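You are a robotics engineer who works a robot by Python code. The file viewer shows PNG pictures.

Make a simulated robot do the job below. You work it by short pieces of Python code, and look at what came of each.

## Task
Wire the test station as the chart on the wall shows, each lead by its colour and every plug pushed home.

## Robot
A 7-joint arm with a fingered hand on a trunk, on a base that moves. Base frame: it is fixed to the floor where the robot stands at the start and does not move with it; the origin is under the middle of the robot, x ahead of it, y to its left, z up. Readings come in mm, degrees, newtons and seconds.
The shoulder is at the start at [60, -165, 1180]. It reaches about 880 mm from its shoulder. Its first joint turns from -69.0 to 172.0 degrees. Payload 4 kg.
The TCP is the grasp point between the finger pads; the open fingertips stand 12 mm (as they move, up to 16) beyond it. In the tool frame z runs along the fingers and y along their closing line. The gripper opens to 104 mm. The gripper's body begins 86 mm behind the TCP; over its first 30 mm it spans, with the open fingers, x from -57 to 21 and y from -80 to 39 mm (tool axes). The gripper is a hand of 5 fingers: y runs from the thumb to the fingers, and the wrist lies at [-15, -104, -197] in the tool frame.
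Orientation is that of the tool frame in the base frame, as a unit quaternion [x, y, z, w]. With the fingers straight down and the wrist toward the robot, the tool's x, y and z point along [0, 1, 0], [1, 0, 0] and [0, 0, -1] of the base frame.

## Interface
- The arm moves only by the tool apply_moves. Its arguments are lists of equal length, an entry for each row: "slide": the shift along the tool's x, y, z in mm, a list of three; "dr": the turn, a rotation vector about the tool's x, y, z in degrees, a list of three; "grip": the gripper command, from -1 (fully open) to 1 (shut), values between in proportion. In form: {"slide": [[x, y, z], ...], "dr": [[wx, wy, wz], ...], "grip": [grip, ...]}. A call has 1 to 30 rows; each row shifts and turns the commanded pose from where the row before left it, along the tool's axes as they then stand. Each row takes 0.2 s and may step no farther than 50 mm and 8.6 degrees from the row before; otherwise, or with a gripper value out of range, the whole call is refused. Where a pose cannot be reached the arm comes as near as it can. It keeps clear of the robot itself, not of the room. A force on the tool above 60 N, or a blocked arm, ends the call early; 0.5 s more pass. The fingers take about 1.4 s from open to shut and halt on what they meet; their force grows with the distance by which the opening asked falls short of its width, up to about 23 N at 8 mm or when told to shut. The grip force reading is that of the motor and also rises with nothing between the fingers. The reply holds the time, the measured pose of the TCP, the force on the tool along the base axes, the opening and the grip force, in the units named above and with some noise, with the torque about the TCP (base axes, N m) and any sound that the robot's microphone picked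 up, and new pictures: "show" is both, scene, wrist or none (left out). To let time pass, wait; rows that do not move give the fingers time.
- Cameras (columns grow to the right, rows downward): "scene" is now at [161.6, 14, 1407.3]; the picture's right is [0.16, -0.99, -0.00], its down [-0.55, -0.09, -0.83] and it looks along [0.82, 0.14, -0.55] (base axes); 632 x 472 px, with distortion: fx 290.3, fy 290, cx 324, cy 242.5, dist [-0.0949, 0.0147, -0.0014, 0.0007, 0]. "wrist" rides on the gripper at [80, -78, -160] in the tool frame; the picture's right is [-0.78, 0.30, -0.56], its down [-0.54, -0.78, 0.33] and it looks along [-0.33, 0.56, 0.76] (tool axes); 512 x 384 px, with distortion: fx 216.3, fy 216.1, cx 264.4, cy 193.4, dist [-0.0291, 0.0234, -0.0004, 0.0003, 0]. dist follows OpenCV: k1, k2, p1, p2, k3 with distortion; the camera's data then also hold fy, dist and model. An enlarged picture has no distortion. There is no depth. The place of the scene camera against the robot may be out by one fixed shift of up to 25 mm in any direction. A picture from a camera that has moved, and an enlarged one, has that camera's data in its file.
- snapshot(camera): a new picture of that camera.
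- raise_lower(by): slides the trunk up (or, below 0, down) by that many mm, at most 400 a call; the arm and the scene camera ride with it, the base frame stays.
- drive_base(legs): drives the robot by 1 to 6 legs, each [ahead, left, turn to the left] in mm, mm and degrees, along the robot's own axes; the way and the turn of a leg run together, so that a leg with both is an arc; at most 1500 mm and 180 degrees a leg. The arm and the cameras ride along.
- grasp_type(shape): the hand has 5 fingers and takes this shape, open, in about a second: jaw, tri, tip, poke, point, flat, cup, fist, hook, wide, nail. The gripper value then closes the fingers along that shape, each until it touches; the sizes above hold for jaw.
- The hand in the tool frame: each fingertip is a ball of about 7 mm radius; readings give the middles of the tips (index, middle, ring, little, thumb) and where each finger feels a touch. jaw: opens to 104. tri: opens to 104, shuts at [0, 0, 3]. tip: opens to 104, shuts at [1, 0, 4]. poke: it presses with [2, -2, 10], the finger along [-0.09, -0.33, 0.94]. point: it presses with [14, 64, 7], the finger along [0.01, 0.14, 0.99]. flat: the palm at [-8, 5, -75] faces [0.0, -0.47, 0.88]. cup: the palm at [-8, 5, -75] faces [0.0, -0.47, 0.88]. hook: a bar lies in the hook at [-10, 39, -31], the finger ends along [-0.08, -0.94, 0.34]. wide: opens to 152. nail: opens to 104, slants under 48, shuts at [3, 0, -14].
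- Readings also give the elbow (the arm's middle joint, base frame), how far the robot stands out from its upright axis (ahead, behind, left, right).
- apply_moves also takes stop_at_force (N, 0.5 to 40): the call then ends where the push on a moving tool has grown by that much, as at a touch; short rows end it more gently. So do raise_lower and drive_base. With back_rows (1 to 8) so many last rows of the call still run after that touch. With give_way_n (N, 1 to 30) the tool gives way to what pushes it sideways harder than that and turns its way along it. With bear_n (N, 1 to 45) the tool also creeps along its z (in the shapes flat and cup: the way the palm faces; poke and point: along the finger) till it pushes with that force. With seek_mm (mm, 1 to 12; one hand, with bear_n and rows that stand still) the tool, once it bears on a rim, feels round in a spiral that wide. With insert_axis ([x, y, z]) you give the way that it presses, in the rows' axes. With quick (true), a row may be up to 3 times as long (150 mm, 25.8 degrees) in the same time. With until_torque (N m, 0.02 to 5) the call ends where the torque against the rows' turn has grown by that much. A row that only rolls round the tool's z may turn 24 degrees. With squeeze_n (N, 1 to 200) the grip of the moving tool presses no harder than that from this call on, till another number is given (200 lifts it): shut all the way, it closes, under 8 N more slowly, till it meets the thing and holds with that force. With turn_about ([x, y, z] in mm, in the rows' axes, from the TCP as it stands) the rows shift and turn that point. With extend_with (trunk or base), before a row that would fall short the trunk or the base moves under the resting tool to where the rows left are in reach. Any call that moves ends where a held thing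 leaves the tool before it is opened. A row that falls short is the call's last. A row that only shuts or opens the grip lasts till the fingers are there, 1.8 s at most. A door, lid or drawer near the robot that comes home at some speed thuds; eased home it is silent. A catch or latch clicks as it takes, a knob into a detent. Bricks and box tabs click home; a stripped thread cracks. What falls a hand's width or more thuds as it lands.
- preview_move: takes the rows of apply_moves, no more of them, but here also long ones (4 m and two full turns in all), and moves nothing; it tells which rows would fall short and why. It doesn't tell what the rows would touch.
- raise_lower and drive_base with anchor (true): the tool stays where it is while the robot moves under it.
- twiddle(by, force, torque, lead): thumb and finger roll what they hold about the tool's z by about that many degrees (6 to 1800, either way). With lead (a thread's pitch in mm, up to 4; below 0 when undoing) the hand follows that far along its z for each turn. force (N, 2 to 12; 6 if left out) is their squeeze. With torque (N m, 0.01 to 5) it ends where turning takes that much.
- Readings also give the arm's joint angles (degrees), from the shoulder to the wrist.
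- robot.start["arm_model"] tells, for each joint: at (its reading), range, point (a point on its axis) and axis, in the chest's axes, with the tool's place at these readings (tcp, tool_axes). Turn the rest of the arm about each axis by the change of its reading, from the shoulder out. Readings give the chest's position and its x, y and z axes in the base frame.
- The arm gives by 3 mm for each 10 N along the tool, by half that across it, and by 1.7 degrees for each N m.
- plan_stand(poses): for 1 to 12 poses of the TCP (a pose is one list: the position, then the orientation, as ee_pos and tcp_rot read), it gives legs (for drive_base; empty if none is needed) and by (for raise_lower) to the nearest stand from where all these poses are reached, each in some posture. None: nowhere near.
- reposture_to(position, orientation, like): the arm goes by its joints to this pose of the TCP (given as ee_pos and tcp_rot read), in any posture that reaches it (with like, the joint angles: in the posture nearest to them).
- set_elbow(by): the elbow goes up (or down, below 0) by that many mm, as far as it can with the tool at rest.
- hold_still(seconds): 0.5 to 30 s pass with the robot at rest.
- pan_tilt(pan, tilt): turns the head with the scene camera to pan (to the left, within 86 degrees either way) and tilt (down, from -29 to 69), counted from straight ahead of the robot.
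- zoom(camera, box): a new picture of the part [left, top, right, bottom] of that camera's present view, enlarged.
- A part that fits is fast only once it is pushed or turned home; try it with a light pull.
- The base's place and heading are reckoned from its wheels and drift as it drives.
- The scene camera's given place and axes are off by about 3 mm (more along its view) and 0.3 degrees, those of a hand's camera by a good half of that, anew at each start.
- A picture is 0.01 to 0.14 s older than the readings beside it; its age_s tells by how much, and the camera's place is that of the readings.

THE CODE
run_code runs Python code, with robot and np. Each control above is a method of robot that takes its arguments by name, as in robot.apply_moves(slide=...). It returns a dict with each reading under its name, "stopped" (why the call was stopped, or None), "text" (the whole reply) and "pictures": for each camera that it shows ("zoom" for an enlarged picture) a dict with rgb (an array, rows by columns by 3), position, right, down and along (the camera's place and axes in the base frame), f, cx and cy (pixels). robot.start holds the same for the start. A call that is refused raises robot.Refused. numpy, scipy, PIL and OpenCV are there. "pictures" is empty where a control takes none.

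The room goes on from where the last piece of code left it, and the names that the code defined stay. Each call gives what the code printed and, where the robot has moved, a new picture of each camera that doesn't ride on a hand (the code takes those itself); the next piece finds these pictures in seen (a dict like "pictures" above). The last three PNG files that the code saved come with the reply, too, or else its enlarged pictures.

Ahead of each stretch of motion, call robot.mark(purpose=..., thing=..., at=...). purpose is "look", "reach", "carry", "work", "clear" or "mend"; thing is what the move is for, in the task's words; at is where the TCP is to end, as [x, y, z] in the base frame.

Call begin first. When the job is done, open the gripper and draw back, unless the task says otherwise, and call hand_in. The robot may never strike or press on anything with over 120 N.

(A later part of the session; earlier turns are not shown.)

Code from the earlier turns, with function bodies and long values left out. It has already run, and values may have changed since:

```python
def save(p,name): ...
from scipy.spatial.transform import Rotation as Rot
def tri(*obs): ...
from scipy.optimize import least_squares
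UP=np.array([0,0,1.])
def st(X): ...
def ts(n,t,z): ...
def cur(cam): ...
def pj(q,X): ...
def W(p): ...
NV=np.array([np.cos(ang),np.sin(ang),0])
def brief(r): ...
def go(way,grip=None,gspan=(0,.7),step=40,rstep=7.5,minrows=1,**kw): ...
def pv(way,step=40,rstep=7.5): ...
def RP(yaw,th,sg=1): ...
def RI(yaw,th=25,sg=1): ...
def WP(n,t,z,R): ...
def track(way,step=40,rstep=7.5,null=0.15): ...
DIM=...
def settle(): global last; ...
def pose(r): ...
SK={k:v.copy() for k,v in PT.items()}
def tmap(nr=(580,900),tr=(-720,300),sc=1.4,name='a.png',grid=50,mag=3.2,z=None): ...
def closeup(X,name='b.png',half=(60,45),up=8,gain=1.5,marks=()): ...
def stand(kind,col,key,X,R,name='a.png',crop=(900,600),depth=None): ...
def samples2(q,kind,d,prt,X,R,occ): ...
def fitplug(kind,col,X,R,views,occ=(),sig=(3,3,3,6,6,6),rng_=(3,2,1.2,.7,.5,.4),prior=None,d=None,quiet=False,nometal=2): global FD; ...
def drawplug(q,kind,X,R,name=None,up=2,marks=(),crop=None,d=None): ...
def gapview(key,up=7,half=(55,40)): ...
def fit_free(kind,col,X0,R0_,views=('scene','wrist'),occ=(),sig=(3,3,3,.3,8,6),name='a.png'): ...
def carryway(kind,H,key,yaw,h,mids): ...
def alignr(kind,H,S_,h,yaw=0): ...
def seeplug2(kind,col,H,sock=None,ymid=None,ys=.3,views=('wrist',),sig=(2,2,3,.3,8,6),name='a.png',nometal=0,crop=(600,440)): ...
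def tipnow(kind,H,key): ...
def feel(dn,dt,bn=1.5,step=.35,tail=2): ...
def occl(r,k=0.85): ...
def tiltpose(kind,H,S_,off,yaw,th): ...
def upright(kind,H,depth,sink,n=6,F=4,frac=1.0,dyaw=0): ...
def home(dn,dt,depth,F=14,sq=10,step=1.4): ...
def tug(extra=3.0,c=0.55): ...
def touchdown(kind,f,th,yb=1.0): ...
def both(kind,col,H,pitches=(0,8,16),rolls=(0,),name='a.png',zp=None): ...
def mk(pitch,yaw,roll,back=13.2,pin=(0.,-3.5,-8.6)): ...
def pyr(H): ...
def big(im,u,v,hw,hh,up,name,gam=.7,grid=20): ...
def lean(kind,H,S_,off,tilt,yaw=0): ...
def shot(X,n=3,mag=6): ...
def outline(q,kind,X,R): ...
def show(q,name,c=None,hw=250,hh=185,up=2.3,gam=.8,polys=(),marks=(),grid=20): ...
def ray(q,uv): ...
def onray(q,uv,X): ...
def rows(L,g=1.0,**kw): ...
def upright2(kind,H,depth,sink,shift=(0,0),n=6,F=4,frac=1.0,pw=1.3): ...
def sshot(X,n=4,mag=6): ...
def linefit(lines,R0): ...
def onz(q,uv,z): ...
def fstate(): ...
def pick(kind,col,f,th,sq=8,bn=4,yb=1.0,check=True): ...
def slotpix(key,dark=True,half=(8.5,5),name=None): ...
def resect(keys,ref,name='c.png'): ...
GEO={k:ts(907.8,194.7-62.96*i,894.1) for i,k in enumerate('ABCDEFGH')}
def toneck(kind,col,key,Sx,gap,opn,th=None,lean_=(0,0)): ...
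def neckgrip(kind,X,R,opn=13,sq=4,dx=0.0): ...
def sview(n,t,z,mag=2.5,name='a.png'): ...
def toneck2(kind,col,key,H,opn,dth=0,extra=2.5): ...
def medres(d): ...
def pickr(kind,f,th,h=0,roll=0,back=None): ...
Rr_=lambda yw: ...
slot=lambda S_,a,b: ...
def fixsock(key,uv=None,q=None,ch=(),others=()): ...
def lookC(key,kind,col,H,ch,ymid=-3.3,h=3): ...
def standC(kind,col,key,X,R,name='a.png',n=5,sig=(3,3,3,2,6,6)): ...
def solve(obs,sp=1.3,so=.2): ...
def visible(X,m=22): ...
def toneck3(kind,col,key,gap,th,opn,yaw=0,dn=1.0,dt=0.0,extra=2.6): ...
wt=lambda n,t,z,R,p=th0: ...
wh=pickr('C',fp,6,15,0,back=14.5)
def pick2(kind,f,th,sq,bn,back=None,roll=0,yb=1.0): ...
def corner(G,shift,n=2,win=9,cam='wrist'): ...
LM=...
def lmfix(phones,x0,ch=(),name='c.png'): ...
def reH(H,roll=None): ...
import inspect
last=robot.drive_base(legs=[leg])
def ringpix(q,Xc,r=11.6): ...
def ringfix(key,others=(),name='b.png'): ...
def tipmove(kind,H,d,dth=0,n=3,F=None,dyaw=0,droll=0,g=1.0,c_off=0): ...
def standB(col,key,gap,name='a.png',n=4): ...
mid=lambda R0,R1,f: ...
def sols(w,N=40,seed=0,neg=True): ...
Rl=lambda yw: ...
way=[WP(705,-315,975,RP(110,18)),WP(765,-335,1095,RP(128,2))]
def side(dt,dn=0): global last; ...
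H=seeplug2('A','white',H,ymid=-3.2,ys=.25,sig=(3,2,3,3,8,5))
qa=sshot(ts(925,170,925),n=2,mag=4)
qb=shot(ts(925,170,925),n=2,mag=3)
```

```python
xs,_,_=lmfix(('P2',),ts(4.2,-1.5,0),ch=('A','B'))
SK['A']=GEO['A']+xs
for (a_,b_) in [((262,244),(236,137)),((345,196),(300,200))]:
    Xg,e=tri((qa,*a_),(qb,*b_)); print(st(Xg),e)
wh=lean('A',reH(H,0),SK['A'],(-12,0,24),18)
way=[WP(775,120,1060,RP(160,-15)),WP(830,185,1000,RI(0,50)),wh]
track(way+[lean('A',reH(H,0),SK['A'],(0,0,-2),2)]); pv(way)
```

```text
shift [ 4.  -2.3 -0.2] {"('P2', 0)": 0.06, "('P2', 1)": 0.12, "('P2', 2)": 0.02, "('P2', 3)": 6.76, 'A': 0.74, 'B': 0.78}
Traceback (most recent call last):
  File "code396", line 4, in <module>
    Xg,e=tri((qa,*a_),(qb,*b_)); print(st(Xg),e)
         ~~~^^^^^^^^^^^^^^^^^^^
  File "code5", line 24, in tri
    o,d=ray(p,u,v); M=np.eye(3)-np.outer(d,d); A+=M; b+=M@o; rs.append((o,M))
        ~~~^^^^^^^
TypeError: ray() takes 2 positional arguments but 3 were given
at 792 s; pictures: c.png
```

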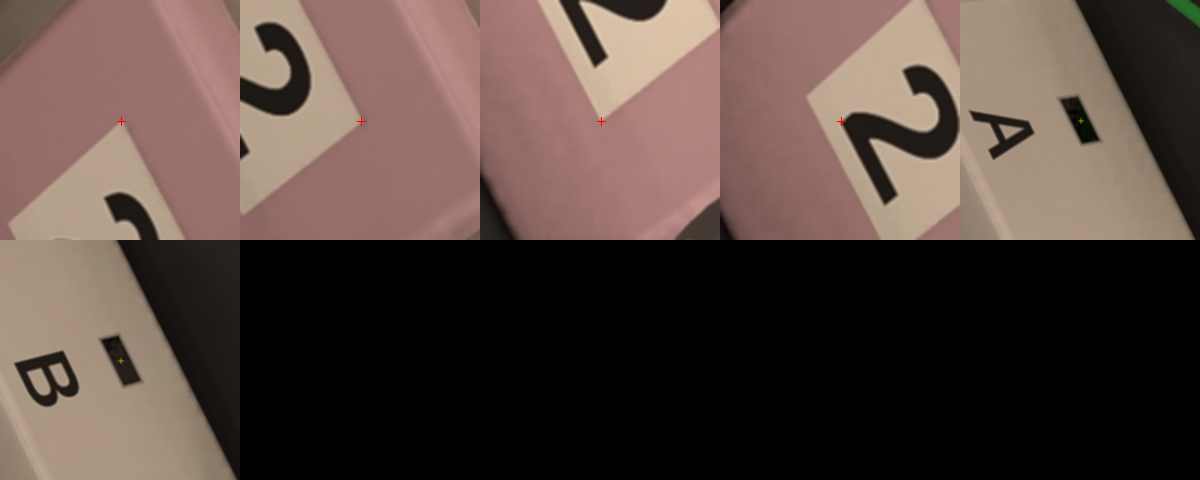

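```python
def tri(*obs):
    A=np.zeros((3,3));b=np.zeros(3);rs=[]
    for p,u,v in obs:
        o,d=ray(p,(u,v)); M=np.eye(3)-np.outer(d,d); A+=M; b+=M@o; rs.append((o,M))
    X=np.linalg.solve(A,b)
    return X,[round(float(np.linalg.norm(M@(X-o))),1) for o,M in rs]
for (a_,b_) in [((262,244),(236,137)),((345,196),(300,200))]:
    Xg,e=tri((qa,*a_),(qb,*b_)); print(st(Xg),e)
xs=ts(4.1,-1.9,0); SK['A']=GEO['A']+xs
wh=lean('A',reH(H,0),SK['A'],(-12,0,24),18)
way=[WP(775,120,1060,RP(160,-15)),WP(830,185,1000,RI(0,50)),wh]
track(way+[lean('A',reH(H,0),SK['A'],(0,0,-2),2)]); pv(way)
```

```text
[923.8 208.1 933.2] [0.5, 0.5]
[904.5 133.  981.4] [0.8, 0.8]
0 [ 768.    5. 1080.] [ 67.  23. -56. 121.  50. -99.  53.] e0 0 wr [ 697.  -77. 1276.] el [ 735. -351. 1115.]
3 [ 770.   74. 1065.] [ 80.  18. -74. 112.  53. -83.  43.] e0 0 wr [ 700.  -10. 1260.] el [ 754. -315. 1178.]
6 [ 790.  140. 1036.] [ 84.  10. -84. 100.  50. -70.  25.] e0 0 wr [ 707.   51. 1224.] el [ 755. -264. 1193.]
9 [840. 187. 991.] [ 80.   5. -91.  90.  35. -57.   8.] e0 0 wr [ 725.   82. 1152.] el [ 747. -237. 1166.]
12 [922. 196. 929.] [ 67.   1. -92.  74.   2. -47.   6.] e0 0 wr [ 755.   94. 1038.] el [ 721. -220. 1094.]
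14 [924. 196. 918.] [ 60.   0. -90.  72. -16. -47.   8.] e0 0 wr [741.  94. 996.] el [ 701. -219. 1057.]
12 rows: every row is in reach
fingertips at the last pose, as now bent (base frame): [[810.0, 452.0, 944.0], [789.0, 431.0, 978.0], [793.0, 430.0, 995.0], [795.0, 430.0, 1008.0], [817.0, 426.0, 946.0]]
at 792 s; pictures: scene
```

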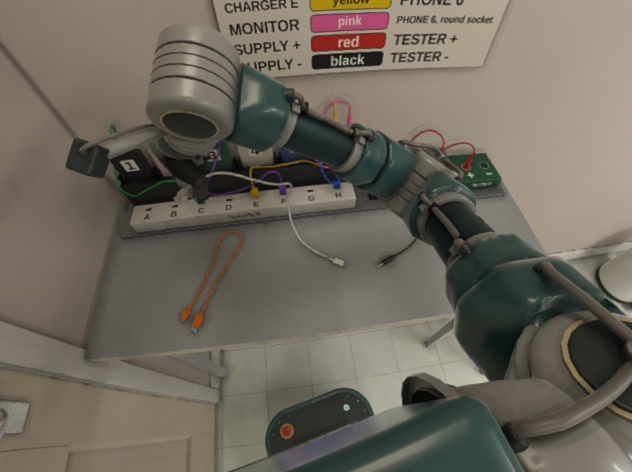

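```python
go(way,step=24,rstep=6); settle(); fstate()
H=seeplug2('A','white',H,sock=SK['A'],ymid=-3.2,ys=.25,sig=(3,2,3,3,8,5)); print(pyr(H))
x=fixsock('A',ch=('A',)); save(cur('wrist'),'b.png')
```

```text
t 796.0 tcp [918.4 195.9 939.3] F [-0.6 -0.  -0.9] w 10.8 ff 3.0 q [66, 2, -86, 76, 11, -49, -2] stopped None
   | touch: [[2.8, 7.2, -12.3], -, -, -, [3.0, -8.9, -13.8]]
   | joints allow a turn about the tool's z of: [90.0, -80.0]
   rows 16 err [ 0.1 -0.1  0. ] [-0.1 -0.  -0.3]
['mean force: [0.21, -0.17, -0.26]'] touch [[3.7, 6.5, -13.8], [2.7, -9.7, -14.1]] tips [2.6, 11.5, -12.7] [3.3, -14.1, -15.1] w 10.8 ff 3.2
fit d [ 0.1  0.4 -0.3  2.6  1.2  1.5] n 136 med 0.43 px
in tool [19.6 -2.3 -6.1] at pinch [  3.2  -3.2 -10.4] axis [55.3  3.2 14.7] tip in tool [28.2 -1.8 -3.8] | tip [899.3 193.5 918.3] axis n,t deg [-18.9   1.4] ('tip-socket', array([-12.6,   0.7,  24.2]))
[14.9  3.2 -1.4]
shift [ 1.8 -3.5  0.6] res [[-0.04, 0.08, -0.01]]
at 797 s; pictures: scene, a.png, c.png, b.png
```

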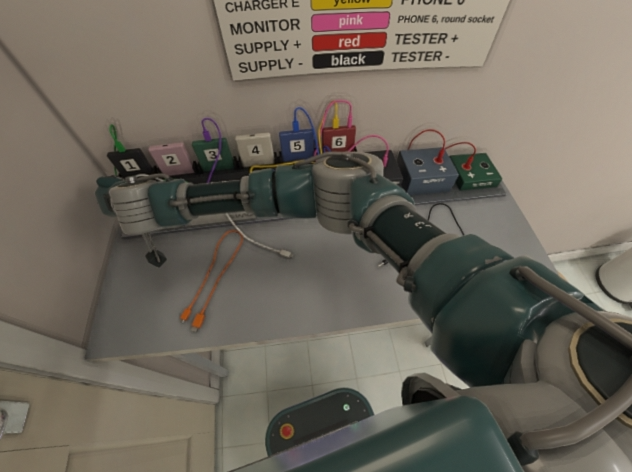

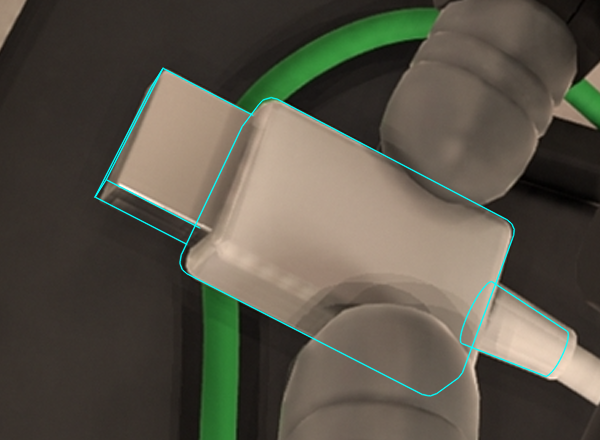

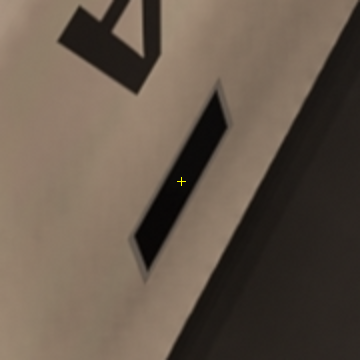

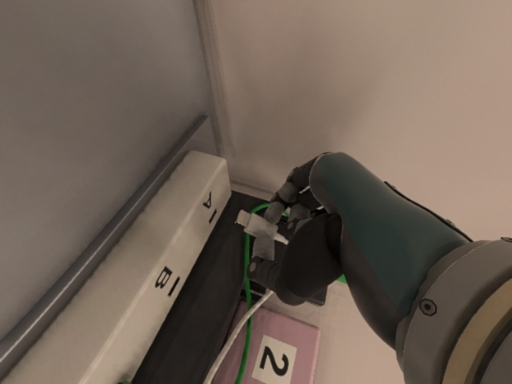

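```python
DR=ts(4.1,-1.9,0)
for k in GEO: GEO[k]=GEO[k]+DR
for k in LM: LM[k]=LM[k]+DR
xs,_,_=lmfix(('P2',),ts(0,0,0),ch=('A','B')); SK['A']=GEO['A']+xs
P0,R0=pose(last); q=shot(P0+R0@(H[0]-H[1][:,0]*3),n=6)
for rl in (-2,3,8):
    Hh=reH(H,rl); xm=3.0
    pr=lambda X,R:np.array([((R0.T@(X-P0))[1]+(R0.T@R[:,0])[1]*(xm-(R0.T@(X-P0))[0])/(R0.T@R[:,0])[0]+3.2)/.1])
    X_,R_=fitplug('A','white',P0+R0@Hh[0],R0@Hh[1],[q],occl(last),sig=(2,2,2,2,6,4),rng_=(2,1.2,.7,.5,.4,.3),prior=pr,nometal=0); Hn=(R0.T@(X_-P0),R0.T@R_); print(Hn[0],pyr(Hn),'tip',Hn[0]+Hn[1][:,0]*8.9)
    if rl==3: drawplug(q,'A',X_,R_,'a.png',up=4,crop=(1200,880))
show(q,'b.png',hw=150,hh=115,up=4,grid=10)
```

```text
shift [ 0.3 -0.7 -0.5] {"('P2', 0)": 0.18, "('P2', 3)": 0.17, 'A': 0.15, 'B': 0.23}
fit d [ 0.   0.   0.   0.8 -0.1 -0. ] n 131 med 0.39 px
[19.7 -2.2 -6. ] [15.   3.2 -1.2] tip [28.2 -1.8 -3.7]
fit d [ 0.  -0.  -0.1 -3.6 -0.1 -0.1] n 133 med 0.48 px
[19.7 -2.3 -6.1] [15.   3.1 -0.6] tip [28.2 -1.8 -3.8]
fit d [ 0.  -0.1 -0.1 -8.  -0.  -0.2] n 133 med 0.50 px
[19.7 -2.3 -6.2] [14.9  3.  -0. ] tip [28.3 -1.9 -3.9]
at 797 s; pictures: c.png, a.png, b.png
```

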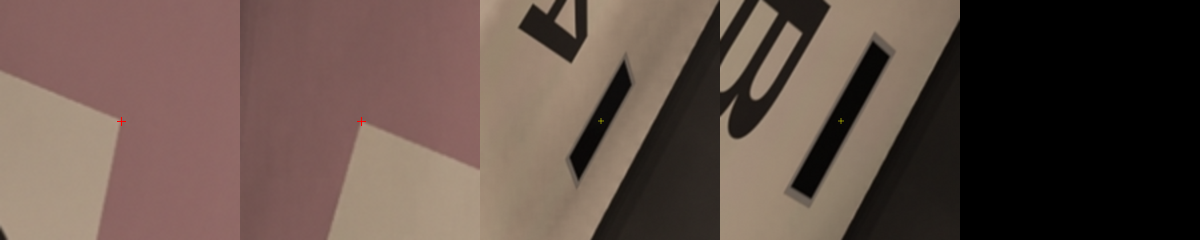

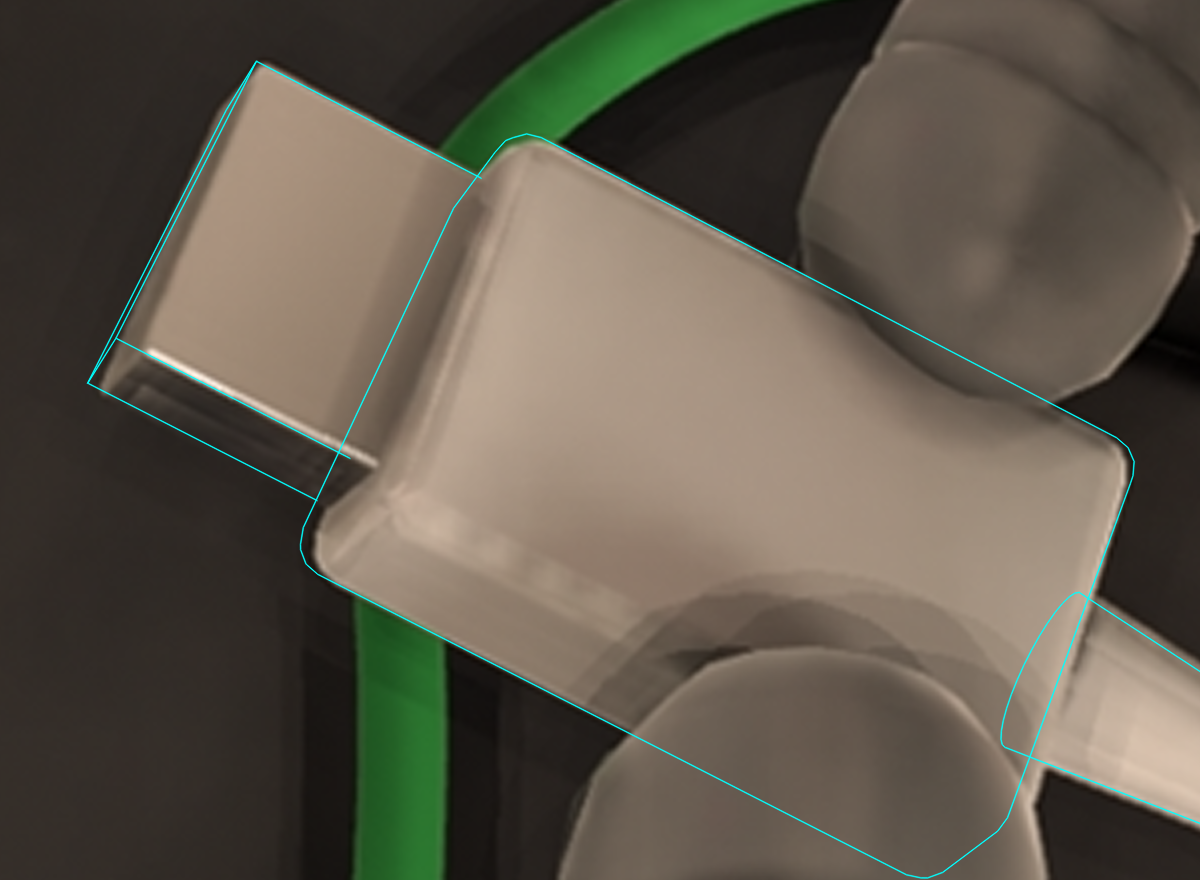

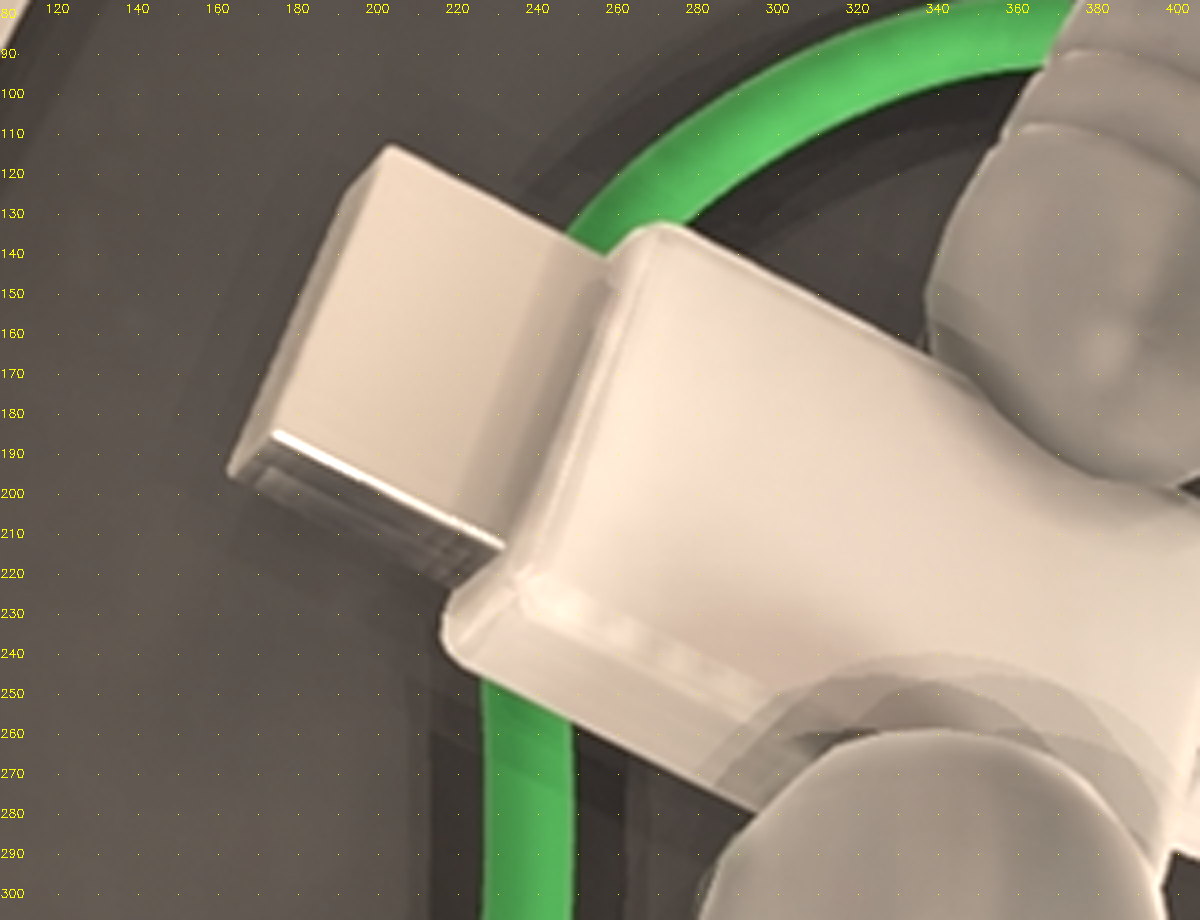

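```python
def pnp(kind,H,q,pts,lines=(),ymid=-3.2,ys=.4,xm=3.0,zmid=None):
    P0,R0=pose(last)
    ps=lambda x:(H[0]+x[:3],H[1]@Rot.from_rotvec(np.radians(x[3:])).as_matrix())
    def res(x):
        X,R=ps(x); o=[]
        for m,uv in pts: o+=list((pj(q,P0+R0@(X+R@np.array(m,float)))-np.array(uv))/.6)
        for m1,m2,uvs in lines:
            a,b=[pj(q,P0+R0@(X+R@np.array(m,float))) for m in (m1,m2)]; n=np.array([-(b-a)[1],(b-a)[0]]); n/=np.linalg.norm(n)
            o+=[(np.array(uv)-a)@n/.6 for uv in uvs]
        p=X+R[:,0]*(xm-X[0])/R[0,0]; o.append((p[1]-ymid)/ys)
        if zmid is not None: o.append((p[2]-zmid)/1.)
        return np.array(o)
    f=least_squares(res,np.zeros(6)); Hn=ps(f.x); X,R=Hn; p=X+R[:,0]*(xm-X[0])/R[0,0]
    print('res',np.round(f.fun*.6,1),'\n',X,pyr(Hn),'pinch',p,'tip',X+R[:,0]*DIM[kind]['l'],'sd',np.sqrt(np.diag(np.linalg.inv(f.jac.T@f.jac)))); return Hn
l,w_,h_=8.9,11.7/2,2.2; Wb,Hb=15.95/2,7.7/2; e=.35
Hn=pnp('A',H,q,[((l,w_,-h_),(203.5,112.3)),((l,-w_,-h_),(173,184.7)),((l,-w_,h_),(161.7,195)),((l,w_,h_),(191.5,125)),((0,-w_,-h_),(232.5,213.7))],
   lines=[((0,Wb-e,-Hb+e),(-20,Wb-e,-Hb+e),[(283,135.5),(338,163)]),((0,-Wb+e,Hb-e),(-20,-Wb+e,Hb-e),[(226,245),(295,279.5)])])
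drawplug(q,'A',P0+R0@Hn[0],R0@Hn[1],'a.png',up=4,crop=(1200,880))
```

```text
res [-0.6  0.   0.1 -0.4  0.4  0.5  0.3 -0.5 -0.1  0.1  0.  -0.7 -0.1  0.6 -0.6] 
 [20.4 -3.7 -9.1] [ 9.2 -0.4  1.8] pinch [  3.   -3.6 -11.9] tip [29.2 -3.8 -7.7] sd [0.2 0.2 0.5 0.6 0.6 0.3]
at 797 s; pictures: a.png
```

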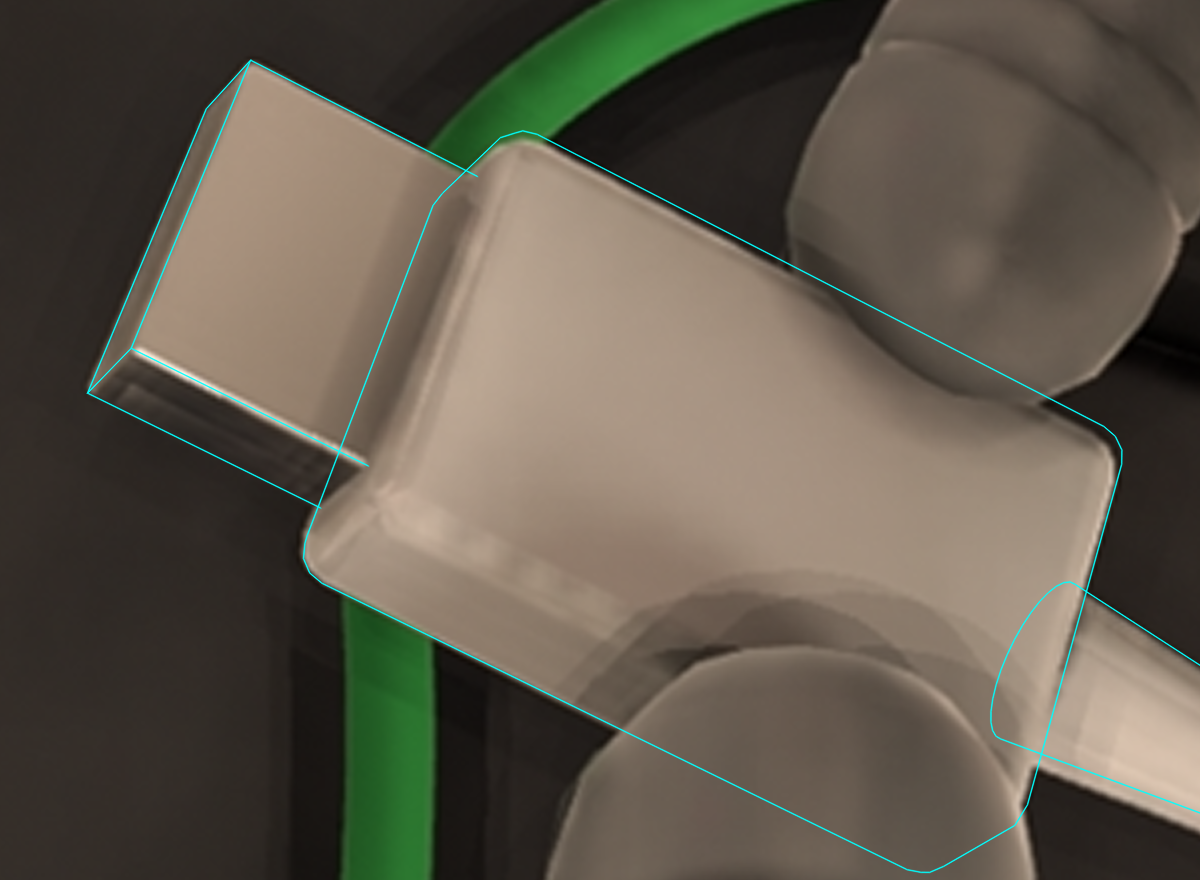

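```python
H=Hn
go([lean('A',H,SK['A'],(0,0,3),15)],step=12,rstep=4); settle()
xs,_,_=lmfix(('P2',),xs,ch=('B','A')); SK['A']=GEO['A']+xs
P0,R0=pose(last); q=shot(P0+R0@(H[0]-H[1][:,0]*3),n=6)
drawplug(q,'A',P0+R0@H[0],R0@H[1],'a.png',up=4,crop=(1400,880),marks=[SK['A']]); d=tipnow('A',H,'A')
show(q,'b.png',c=(220,192),hw=150,hh=115,up=4,grid=10)
```

```text
t 797.5 tcp [928.8 196.2 919. ] F [ 0.7  0.4 -0.7] w 10.8 ff 3.0 q [61, 2, -87, 73, -8, -43, 6] stopped None
   | touch: [[3.3, 6.9, -12.8], -, -, -, [2.3, -9.3, -14.5]]
   | joints allow a turn about the tool's z of: [80.0, -90.0]
   rows 3 err [-2.2  0.1 -1.1] [-0.2  0.1  0.3]
shift [-0.6 -0.5 -1. ] {"('P2', 0)": 0.15, "('P2', 3)": 0.06, 'B': 0.13, 'A': 0.08}
tip-socket [-1.4 -0.2  2.8] axis [-14.9  -0.2]
at 798 s; pictures: scene, c.png, a.png, b.png
```

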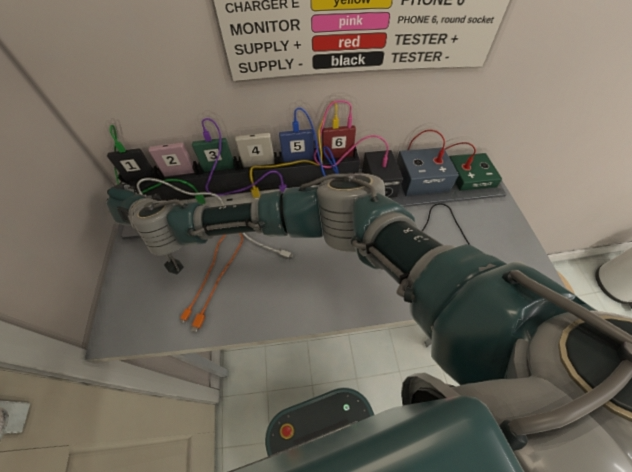

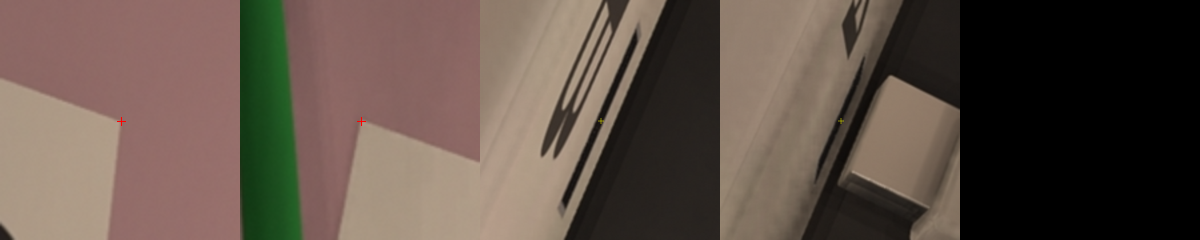

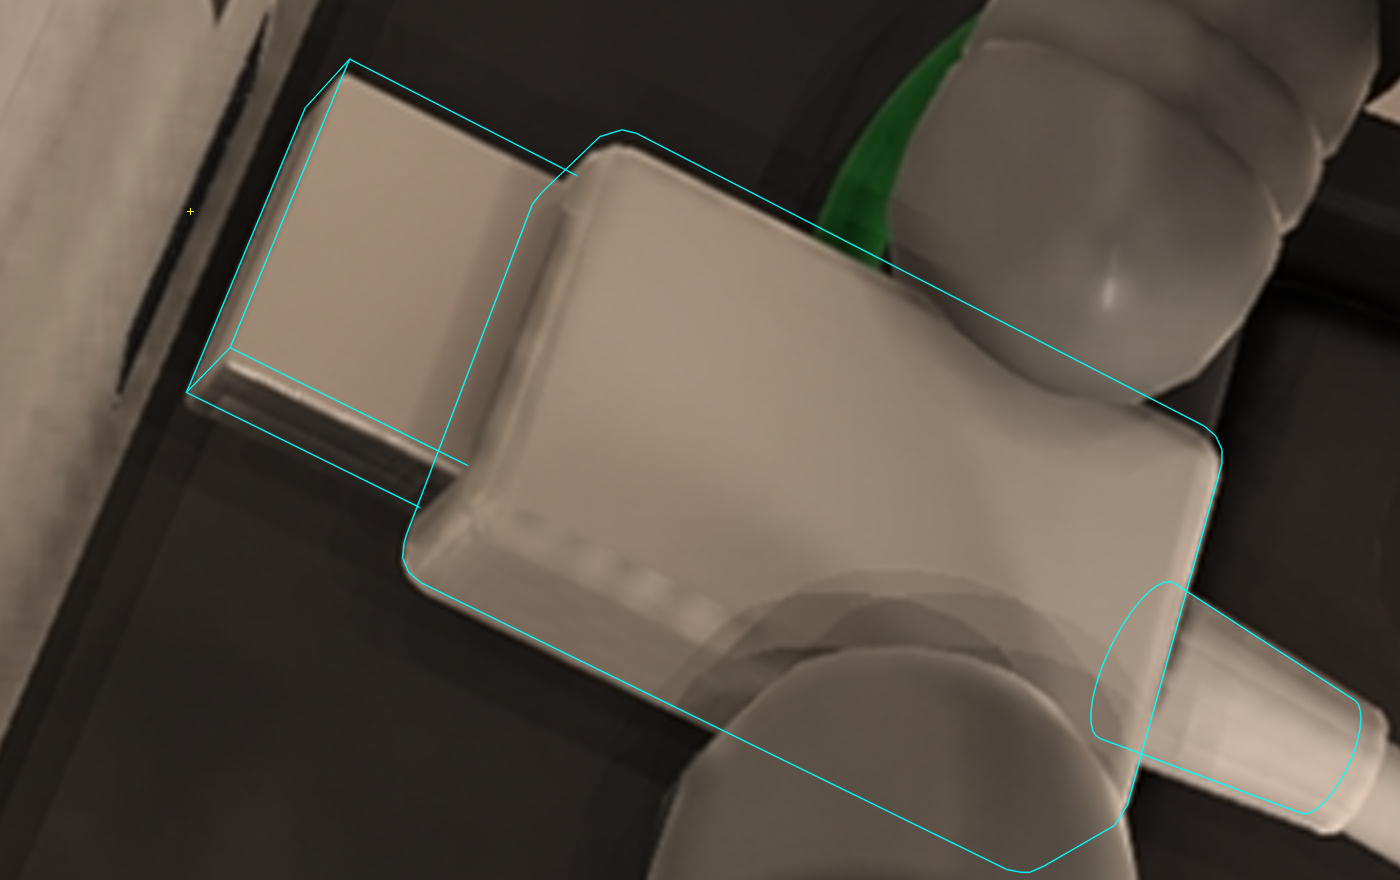

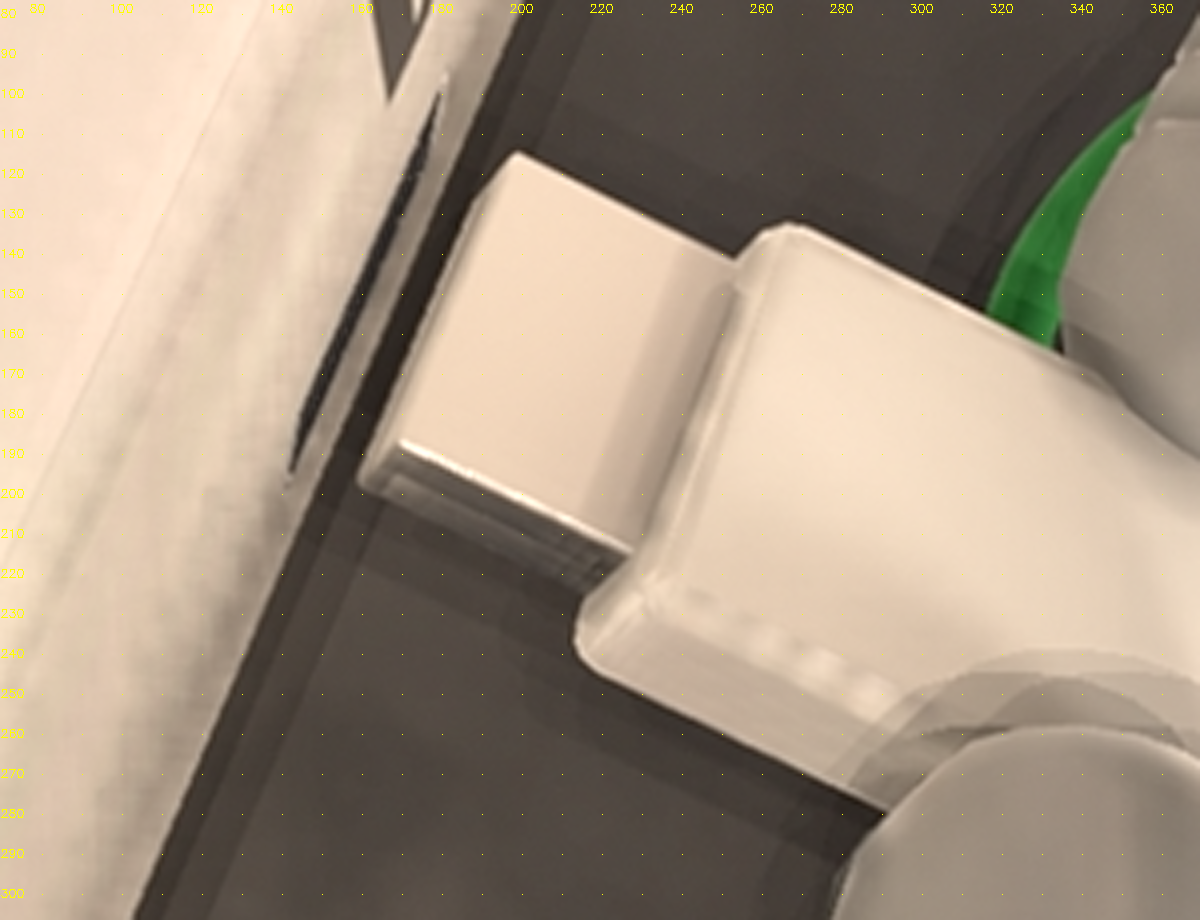

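```python
H=pnp('A',H,q,[((l,w_,-h_),(198.7,114.0)),((l,-w_,-h_),(168.5,186.7)),((l,-w_,h_),(158.2,197.0)),((l,w_,h_),(187.7,126.7)),((0,-w_,-h_),(227.8,214.5))],
   lines=[((0,Wb-e,-Hb+e),(-20,Wb-e,-Hb+e),[(278,135.5),(333,163)]),((0,-Wb+e,Hb-e),(-20,-Wb+e,Hb-e),[(222,246.5),(291,279)])])
d=tipnow('A',H,'A')
# slot ends in the picture
for uv in [(181.3,95.5),(141.3,198.5)]: print(st(onray(q,uv,SK['A'])-SK['A']))
P,R=pose(last); print('cam',st(W(cur('wrist'))['position']),'hand th',np.degrees(np.arcsin(-R[2,2])))
```

```text
res [-0.5  0.1 -0.1 -0.5  0.1  0.4  0.2 -0.4  0.3  0.4 -0.4 -0.4  0.6  0.3 -0.5] 
 [20.1 -3.7 -8.3] [10.5 -0.5  1.5] pinch [  3.   -3.5 -11.5] tip [28.8 -3.8 -6.7] sd [0.2 0.2 0.5 0.6 0.6 0.3]
tip-socket [-0.4 -0.2  2.7] axis [-13.7  -0.3]
[-3.9  6.7  0.2]
[ 3.  -6.4 -0. ]
cam [754.2 109.5 910. ] hand th 24.318635816696094
at 798 s; pictures: none, as the robot has not moved
```

```python
robot.mark(purpose='work',thing='white plug into CHARGER A',at=(SK['A']+UP*14+NV*14).tolist())
D=[(.6,.2,-.8),(.6,.2,-1.9),(.6,.2,-3.1),(.4,.2,-4.3),(0,.2,-5.5),(-.6,.2,-6.7),(-1.2,.2,-7.9)]
tipmove('A',H,D,dth=-8,F=4); settle(); fstate()
P0,R0=pose(last); q=shot(P0+R0@(H[0]-H[1][:,0]*3),n=4)
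xs,_,_=lmfix(('P2',),xs); SK['A']=GEO['A']+xs
drawplug(q,'A',P0+R0@H[0],R0@H[1],'a.png',up=4,crop=(1400,880),marks=[SK['A']]); d=tipnow('A',H,'A')
print('cam',st(W(cur('wrist'))['position']))
```

```text
t 800.2 tcp [926.9 195.9 916.3] F [ 0.2 -1.3  0.8] w 10.8 ff 6.9 q [57, 2, -87, 72, -22, -43, 10] stopped stopped in row 7: the force on the tool changed by as much as was asked; the commanded pose now lies on the row's line, as far along as the tool got
   | touch: [[-0.1, 7.2, -9.1], -, -, -, [-0.6, -8.8, -10.3]]
   | joints allow a turn about the tool's z of: [70.0, -90.0]
   | stopped in row 7: the force on the tool changed by as much as was asked; the commanded pose now lies on the row's line, as far along as the tool got
['mean force: [-0.39, 0.16, 1.1]'] touch [[2.4, 8.0, -10.1], [0.9, -9.0, -10.4]] tips [4.5, 11.9, -13.0] [3.3, -15.1, -15.5] w 11.6 ff 3.0
shift [-0.3 -0.3 -1.7] {"('P2', 0)": 2.04, "('P2', 3)": 0.0}
tip-socket [ 0.9 -1.4 -1.7] axis [-7.   0.3]
cam [754.9 109.  885.4]
at 801 s; pictures: scene, c.png, a.png
```

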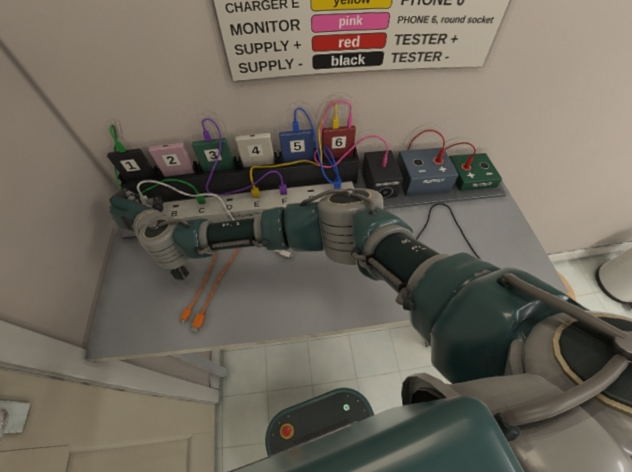

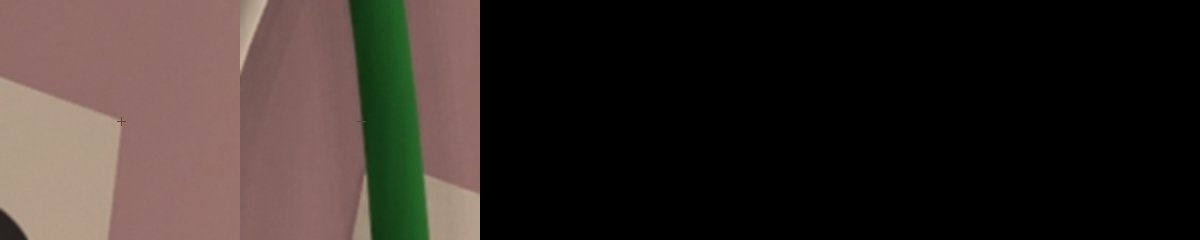

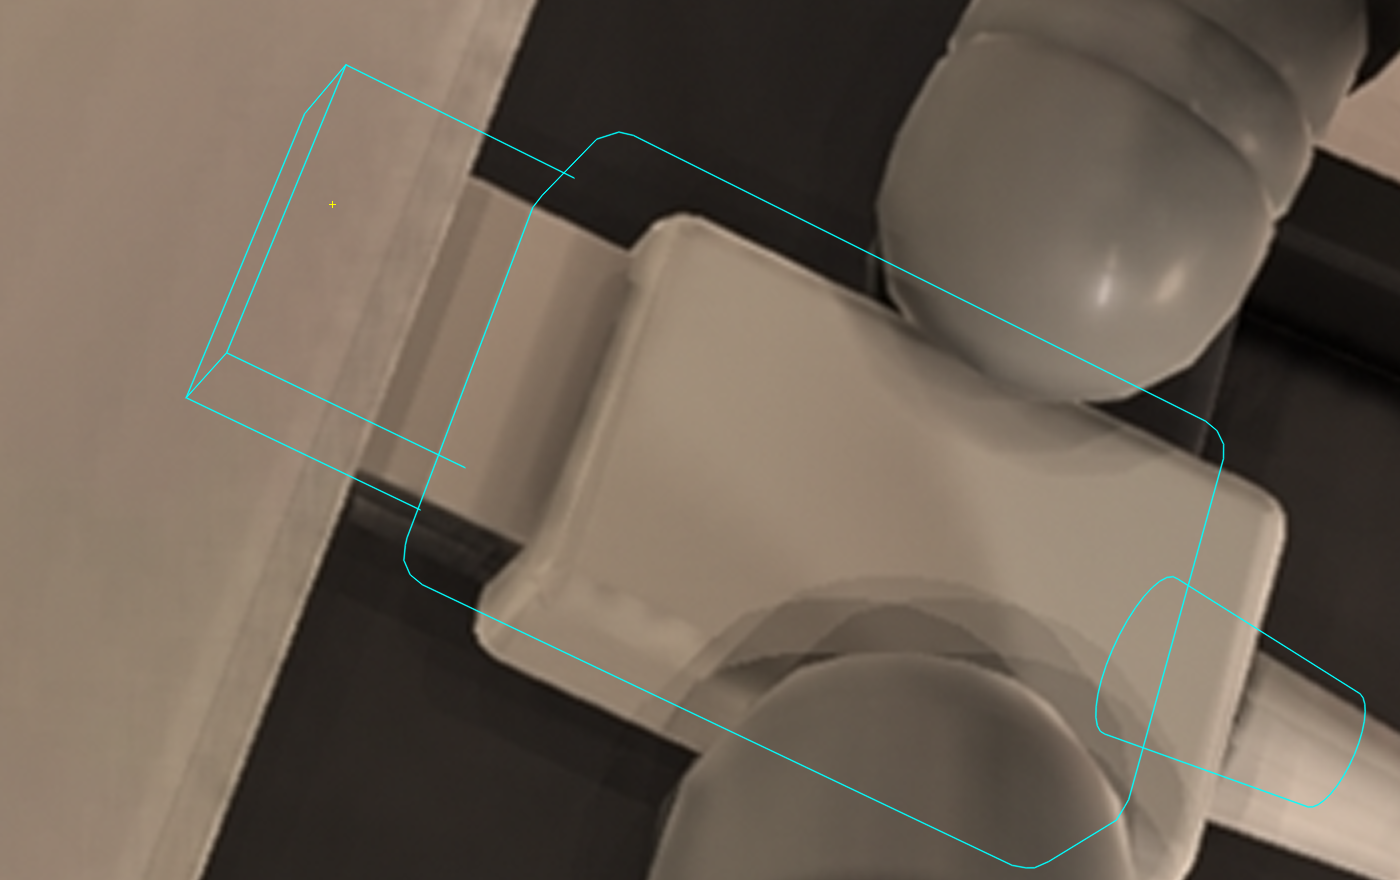

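```python
show(q,'b.png',c=(300,205),hw=150,hh=115,up=4,grid=10); save(cur('wrist'),'a.png')
qs=sshot(SK['A']+UP*10,n=3); show(qs,'c.png',marks=[SK['A']])
```

```text
at 801 s; pictures: b.png, a.png, c.png
```

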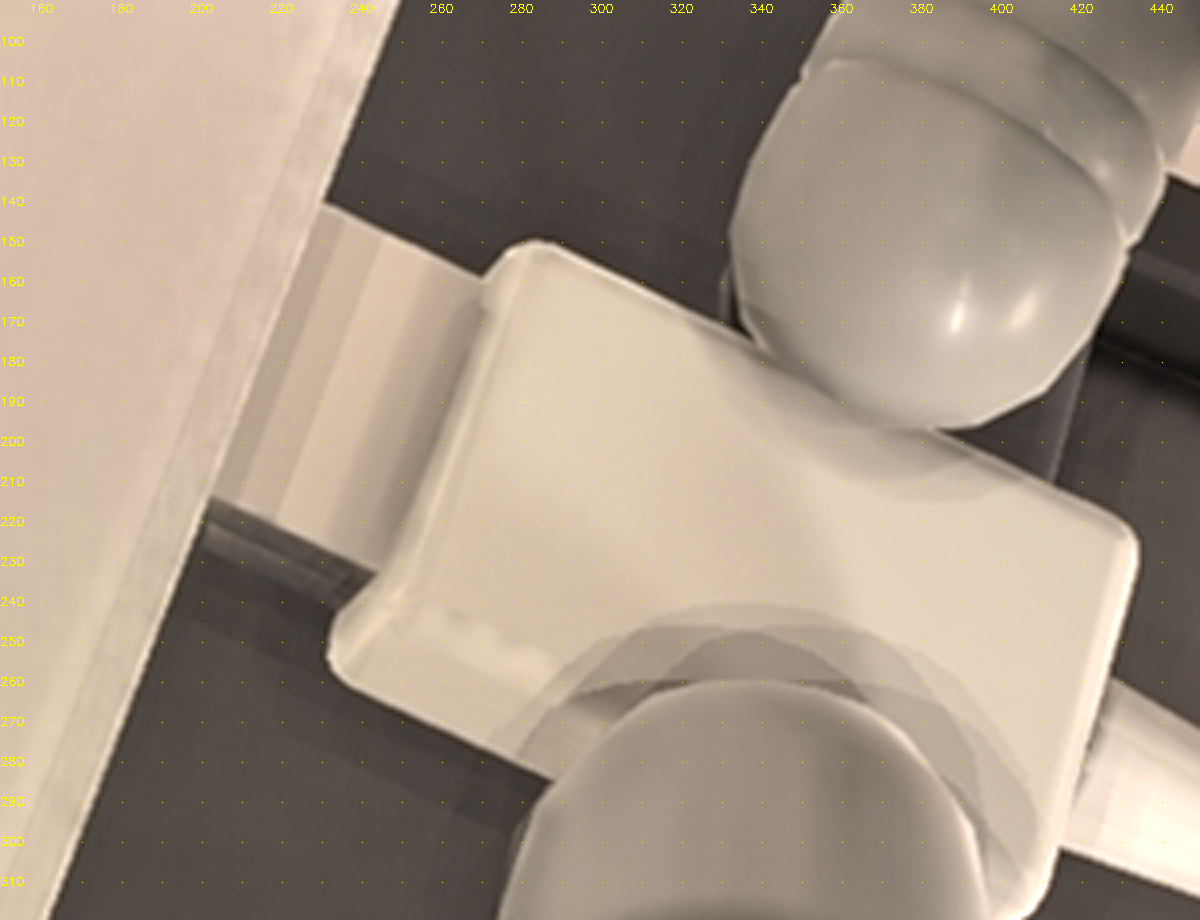

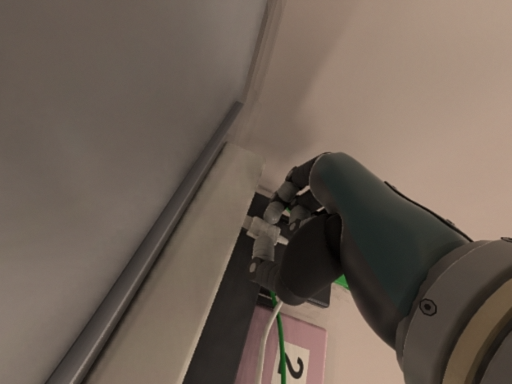

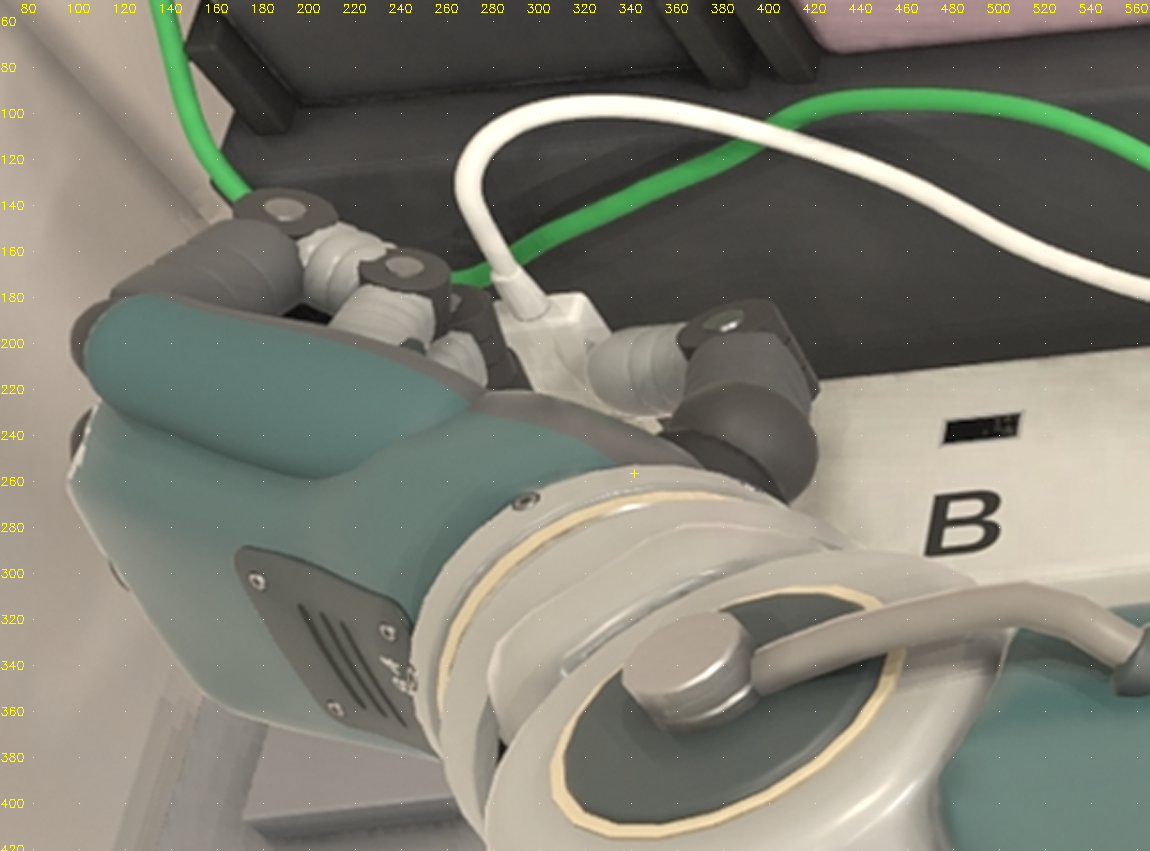

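```python
Lb=25.6
H2=pnp('A',(H[0]+[-2.7,0,1],H[1]),q,[((0,-w_,-h_),(244.8,233.0))],
   lines=[((0,Wb-e,-Hb+e),(-20,Wb-e,-Hb+e),[(295,152.3),(422,214)]),((0,-Wb+e,Hb-e),(-20,-Wb+e,Hb-e),[(240,262),(287,284)]),
          ((0,w_,-h_),(8,w_,-h_),[(232,140.3),(269,158.3)]),((0,-w_,-h_),(8,-w_,-h_),[(203,213.7)]),((0,-w_,h_),(8,-w_,h_),[(199.5,225.5),(234,242)]),
          ((-Lb+e,-5,-Hb+e),(-Lb+e,5,-Hb+e),[(433.5,238),(413,304)])],xm=2.0,ymid=-3.5,ys=.5)
drawplug(q,'A',P0+R0@H2[0],R0@H2[1],'a.png',up=4,crop=(1400,880),marks=[SK['A']])
xs=ts(-.5,-.5,-1.0); SK['A']=GEO['A']+xs; d=tipnow('A',H2,'A')
G=LM[('P2',0)]; qq,uv,c=corner(G,xs,n=2); print('P2 corner shift',st(onray(qq,uv,G+xs)-G), 'ray',st(ray(qq,uv)[1]))
q2=shot(ts(890,235,885),n=3,mag=5); show(q2,'b.png'); q3=shot(GEO['C']+UP*15,n=3,mag=4); show(q3,'c.png')
```

```text
res [-0.1  0.1 -0.8 -0.1  0.2  0.3 -0.  -0.3 -0.1  0.1 -0.2  0.2 -0.2 -0.6] 
 [15.9 -3.9 -6.6] [13.8  0.4 -1.5] pinch [  2.  -4. -10.] tip [24.5 -3.9 -4.4] sd [0.3 0.3 0.5 0.8 0.8 0.4]
tip-socket [ 4.5 -1.2  1. ] axis [-3.7  1.3]
P2 corner shift [-0.3 -2.2 -1.1] ray [0.9 0.1 0.5]
at 801 s; pictures: a.png, b.png, c.png
```

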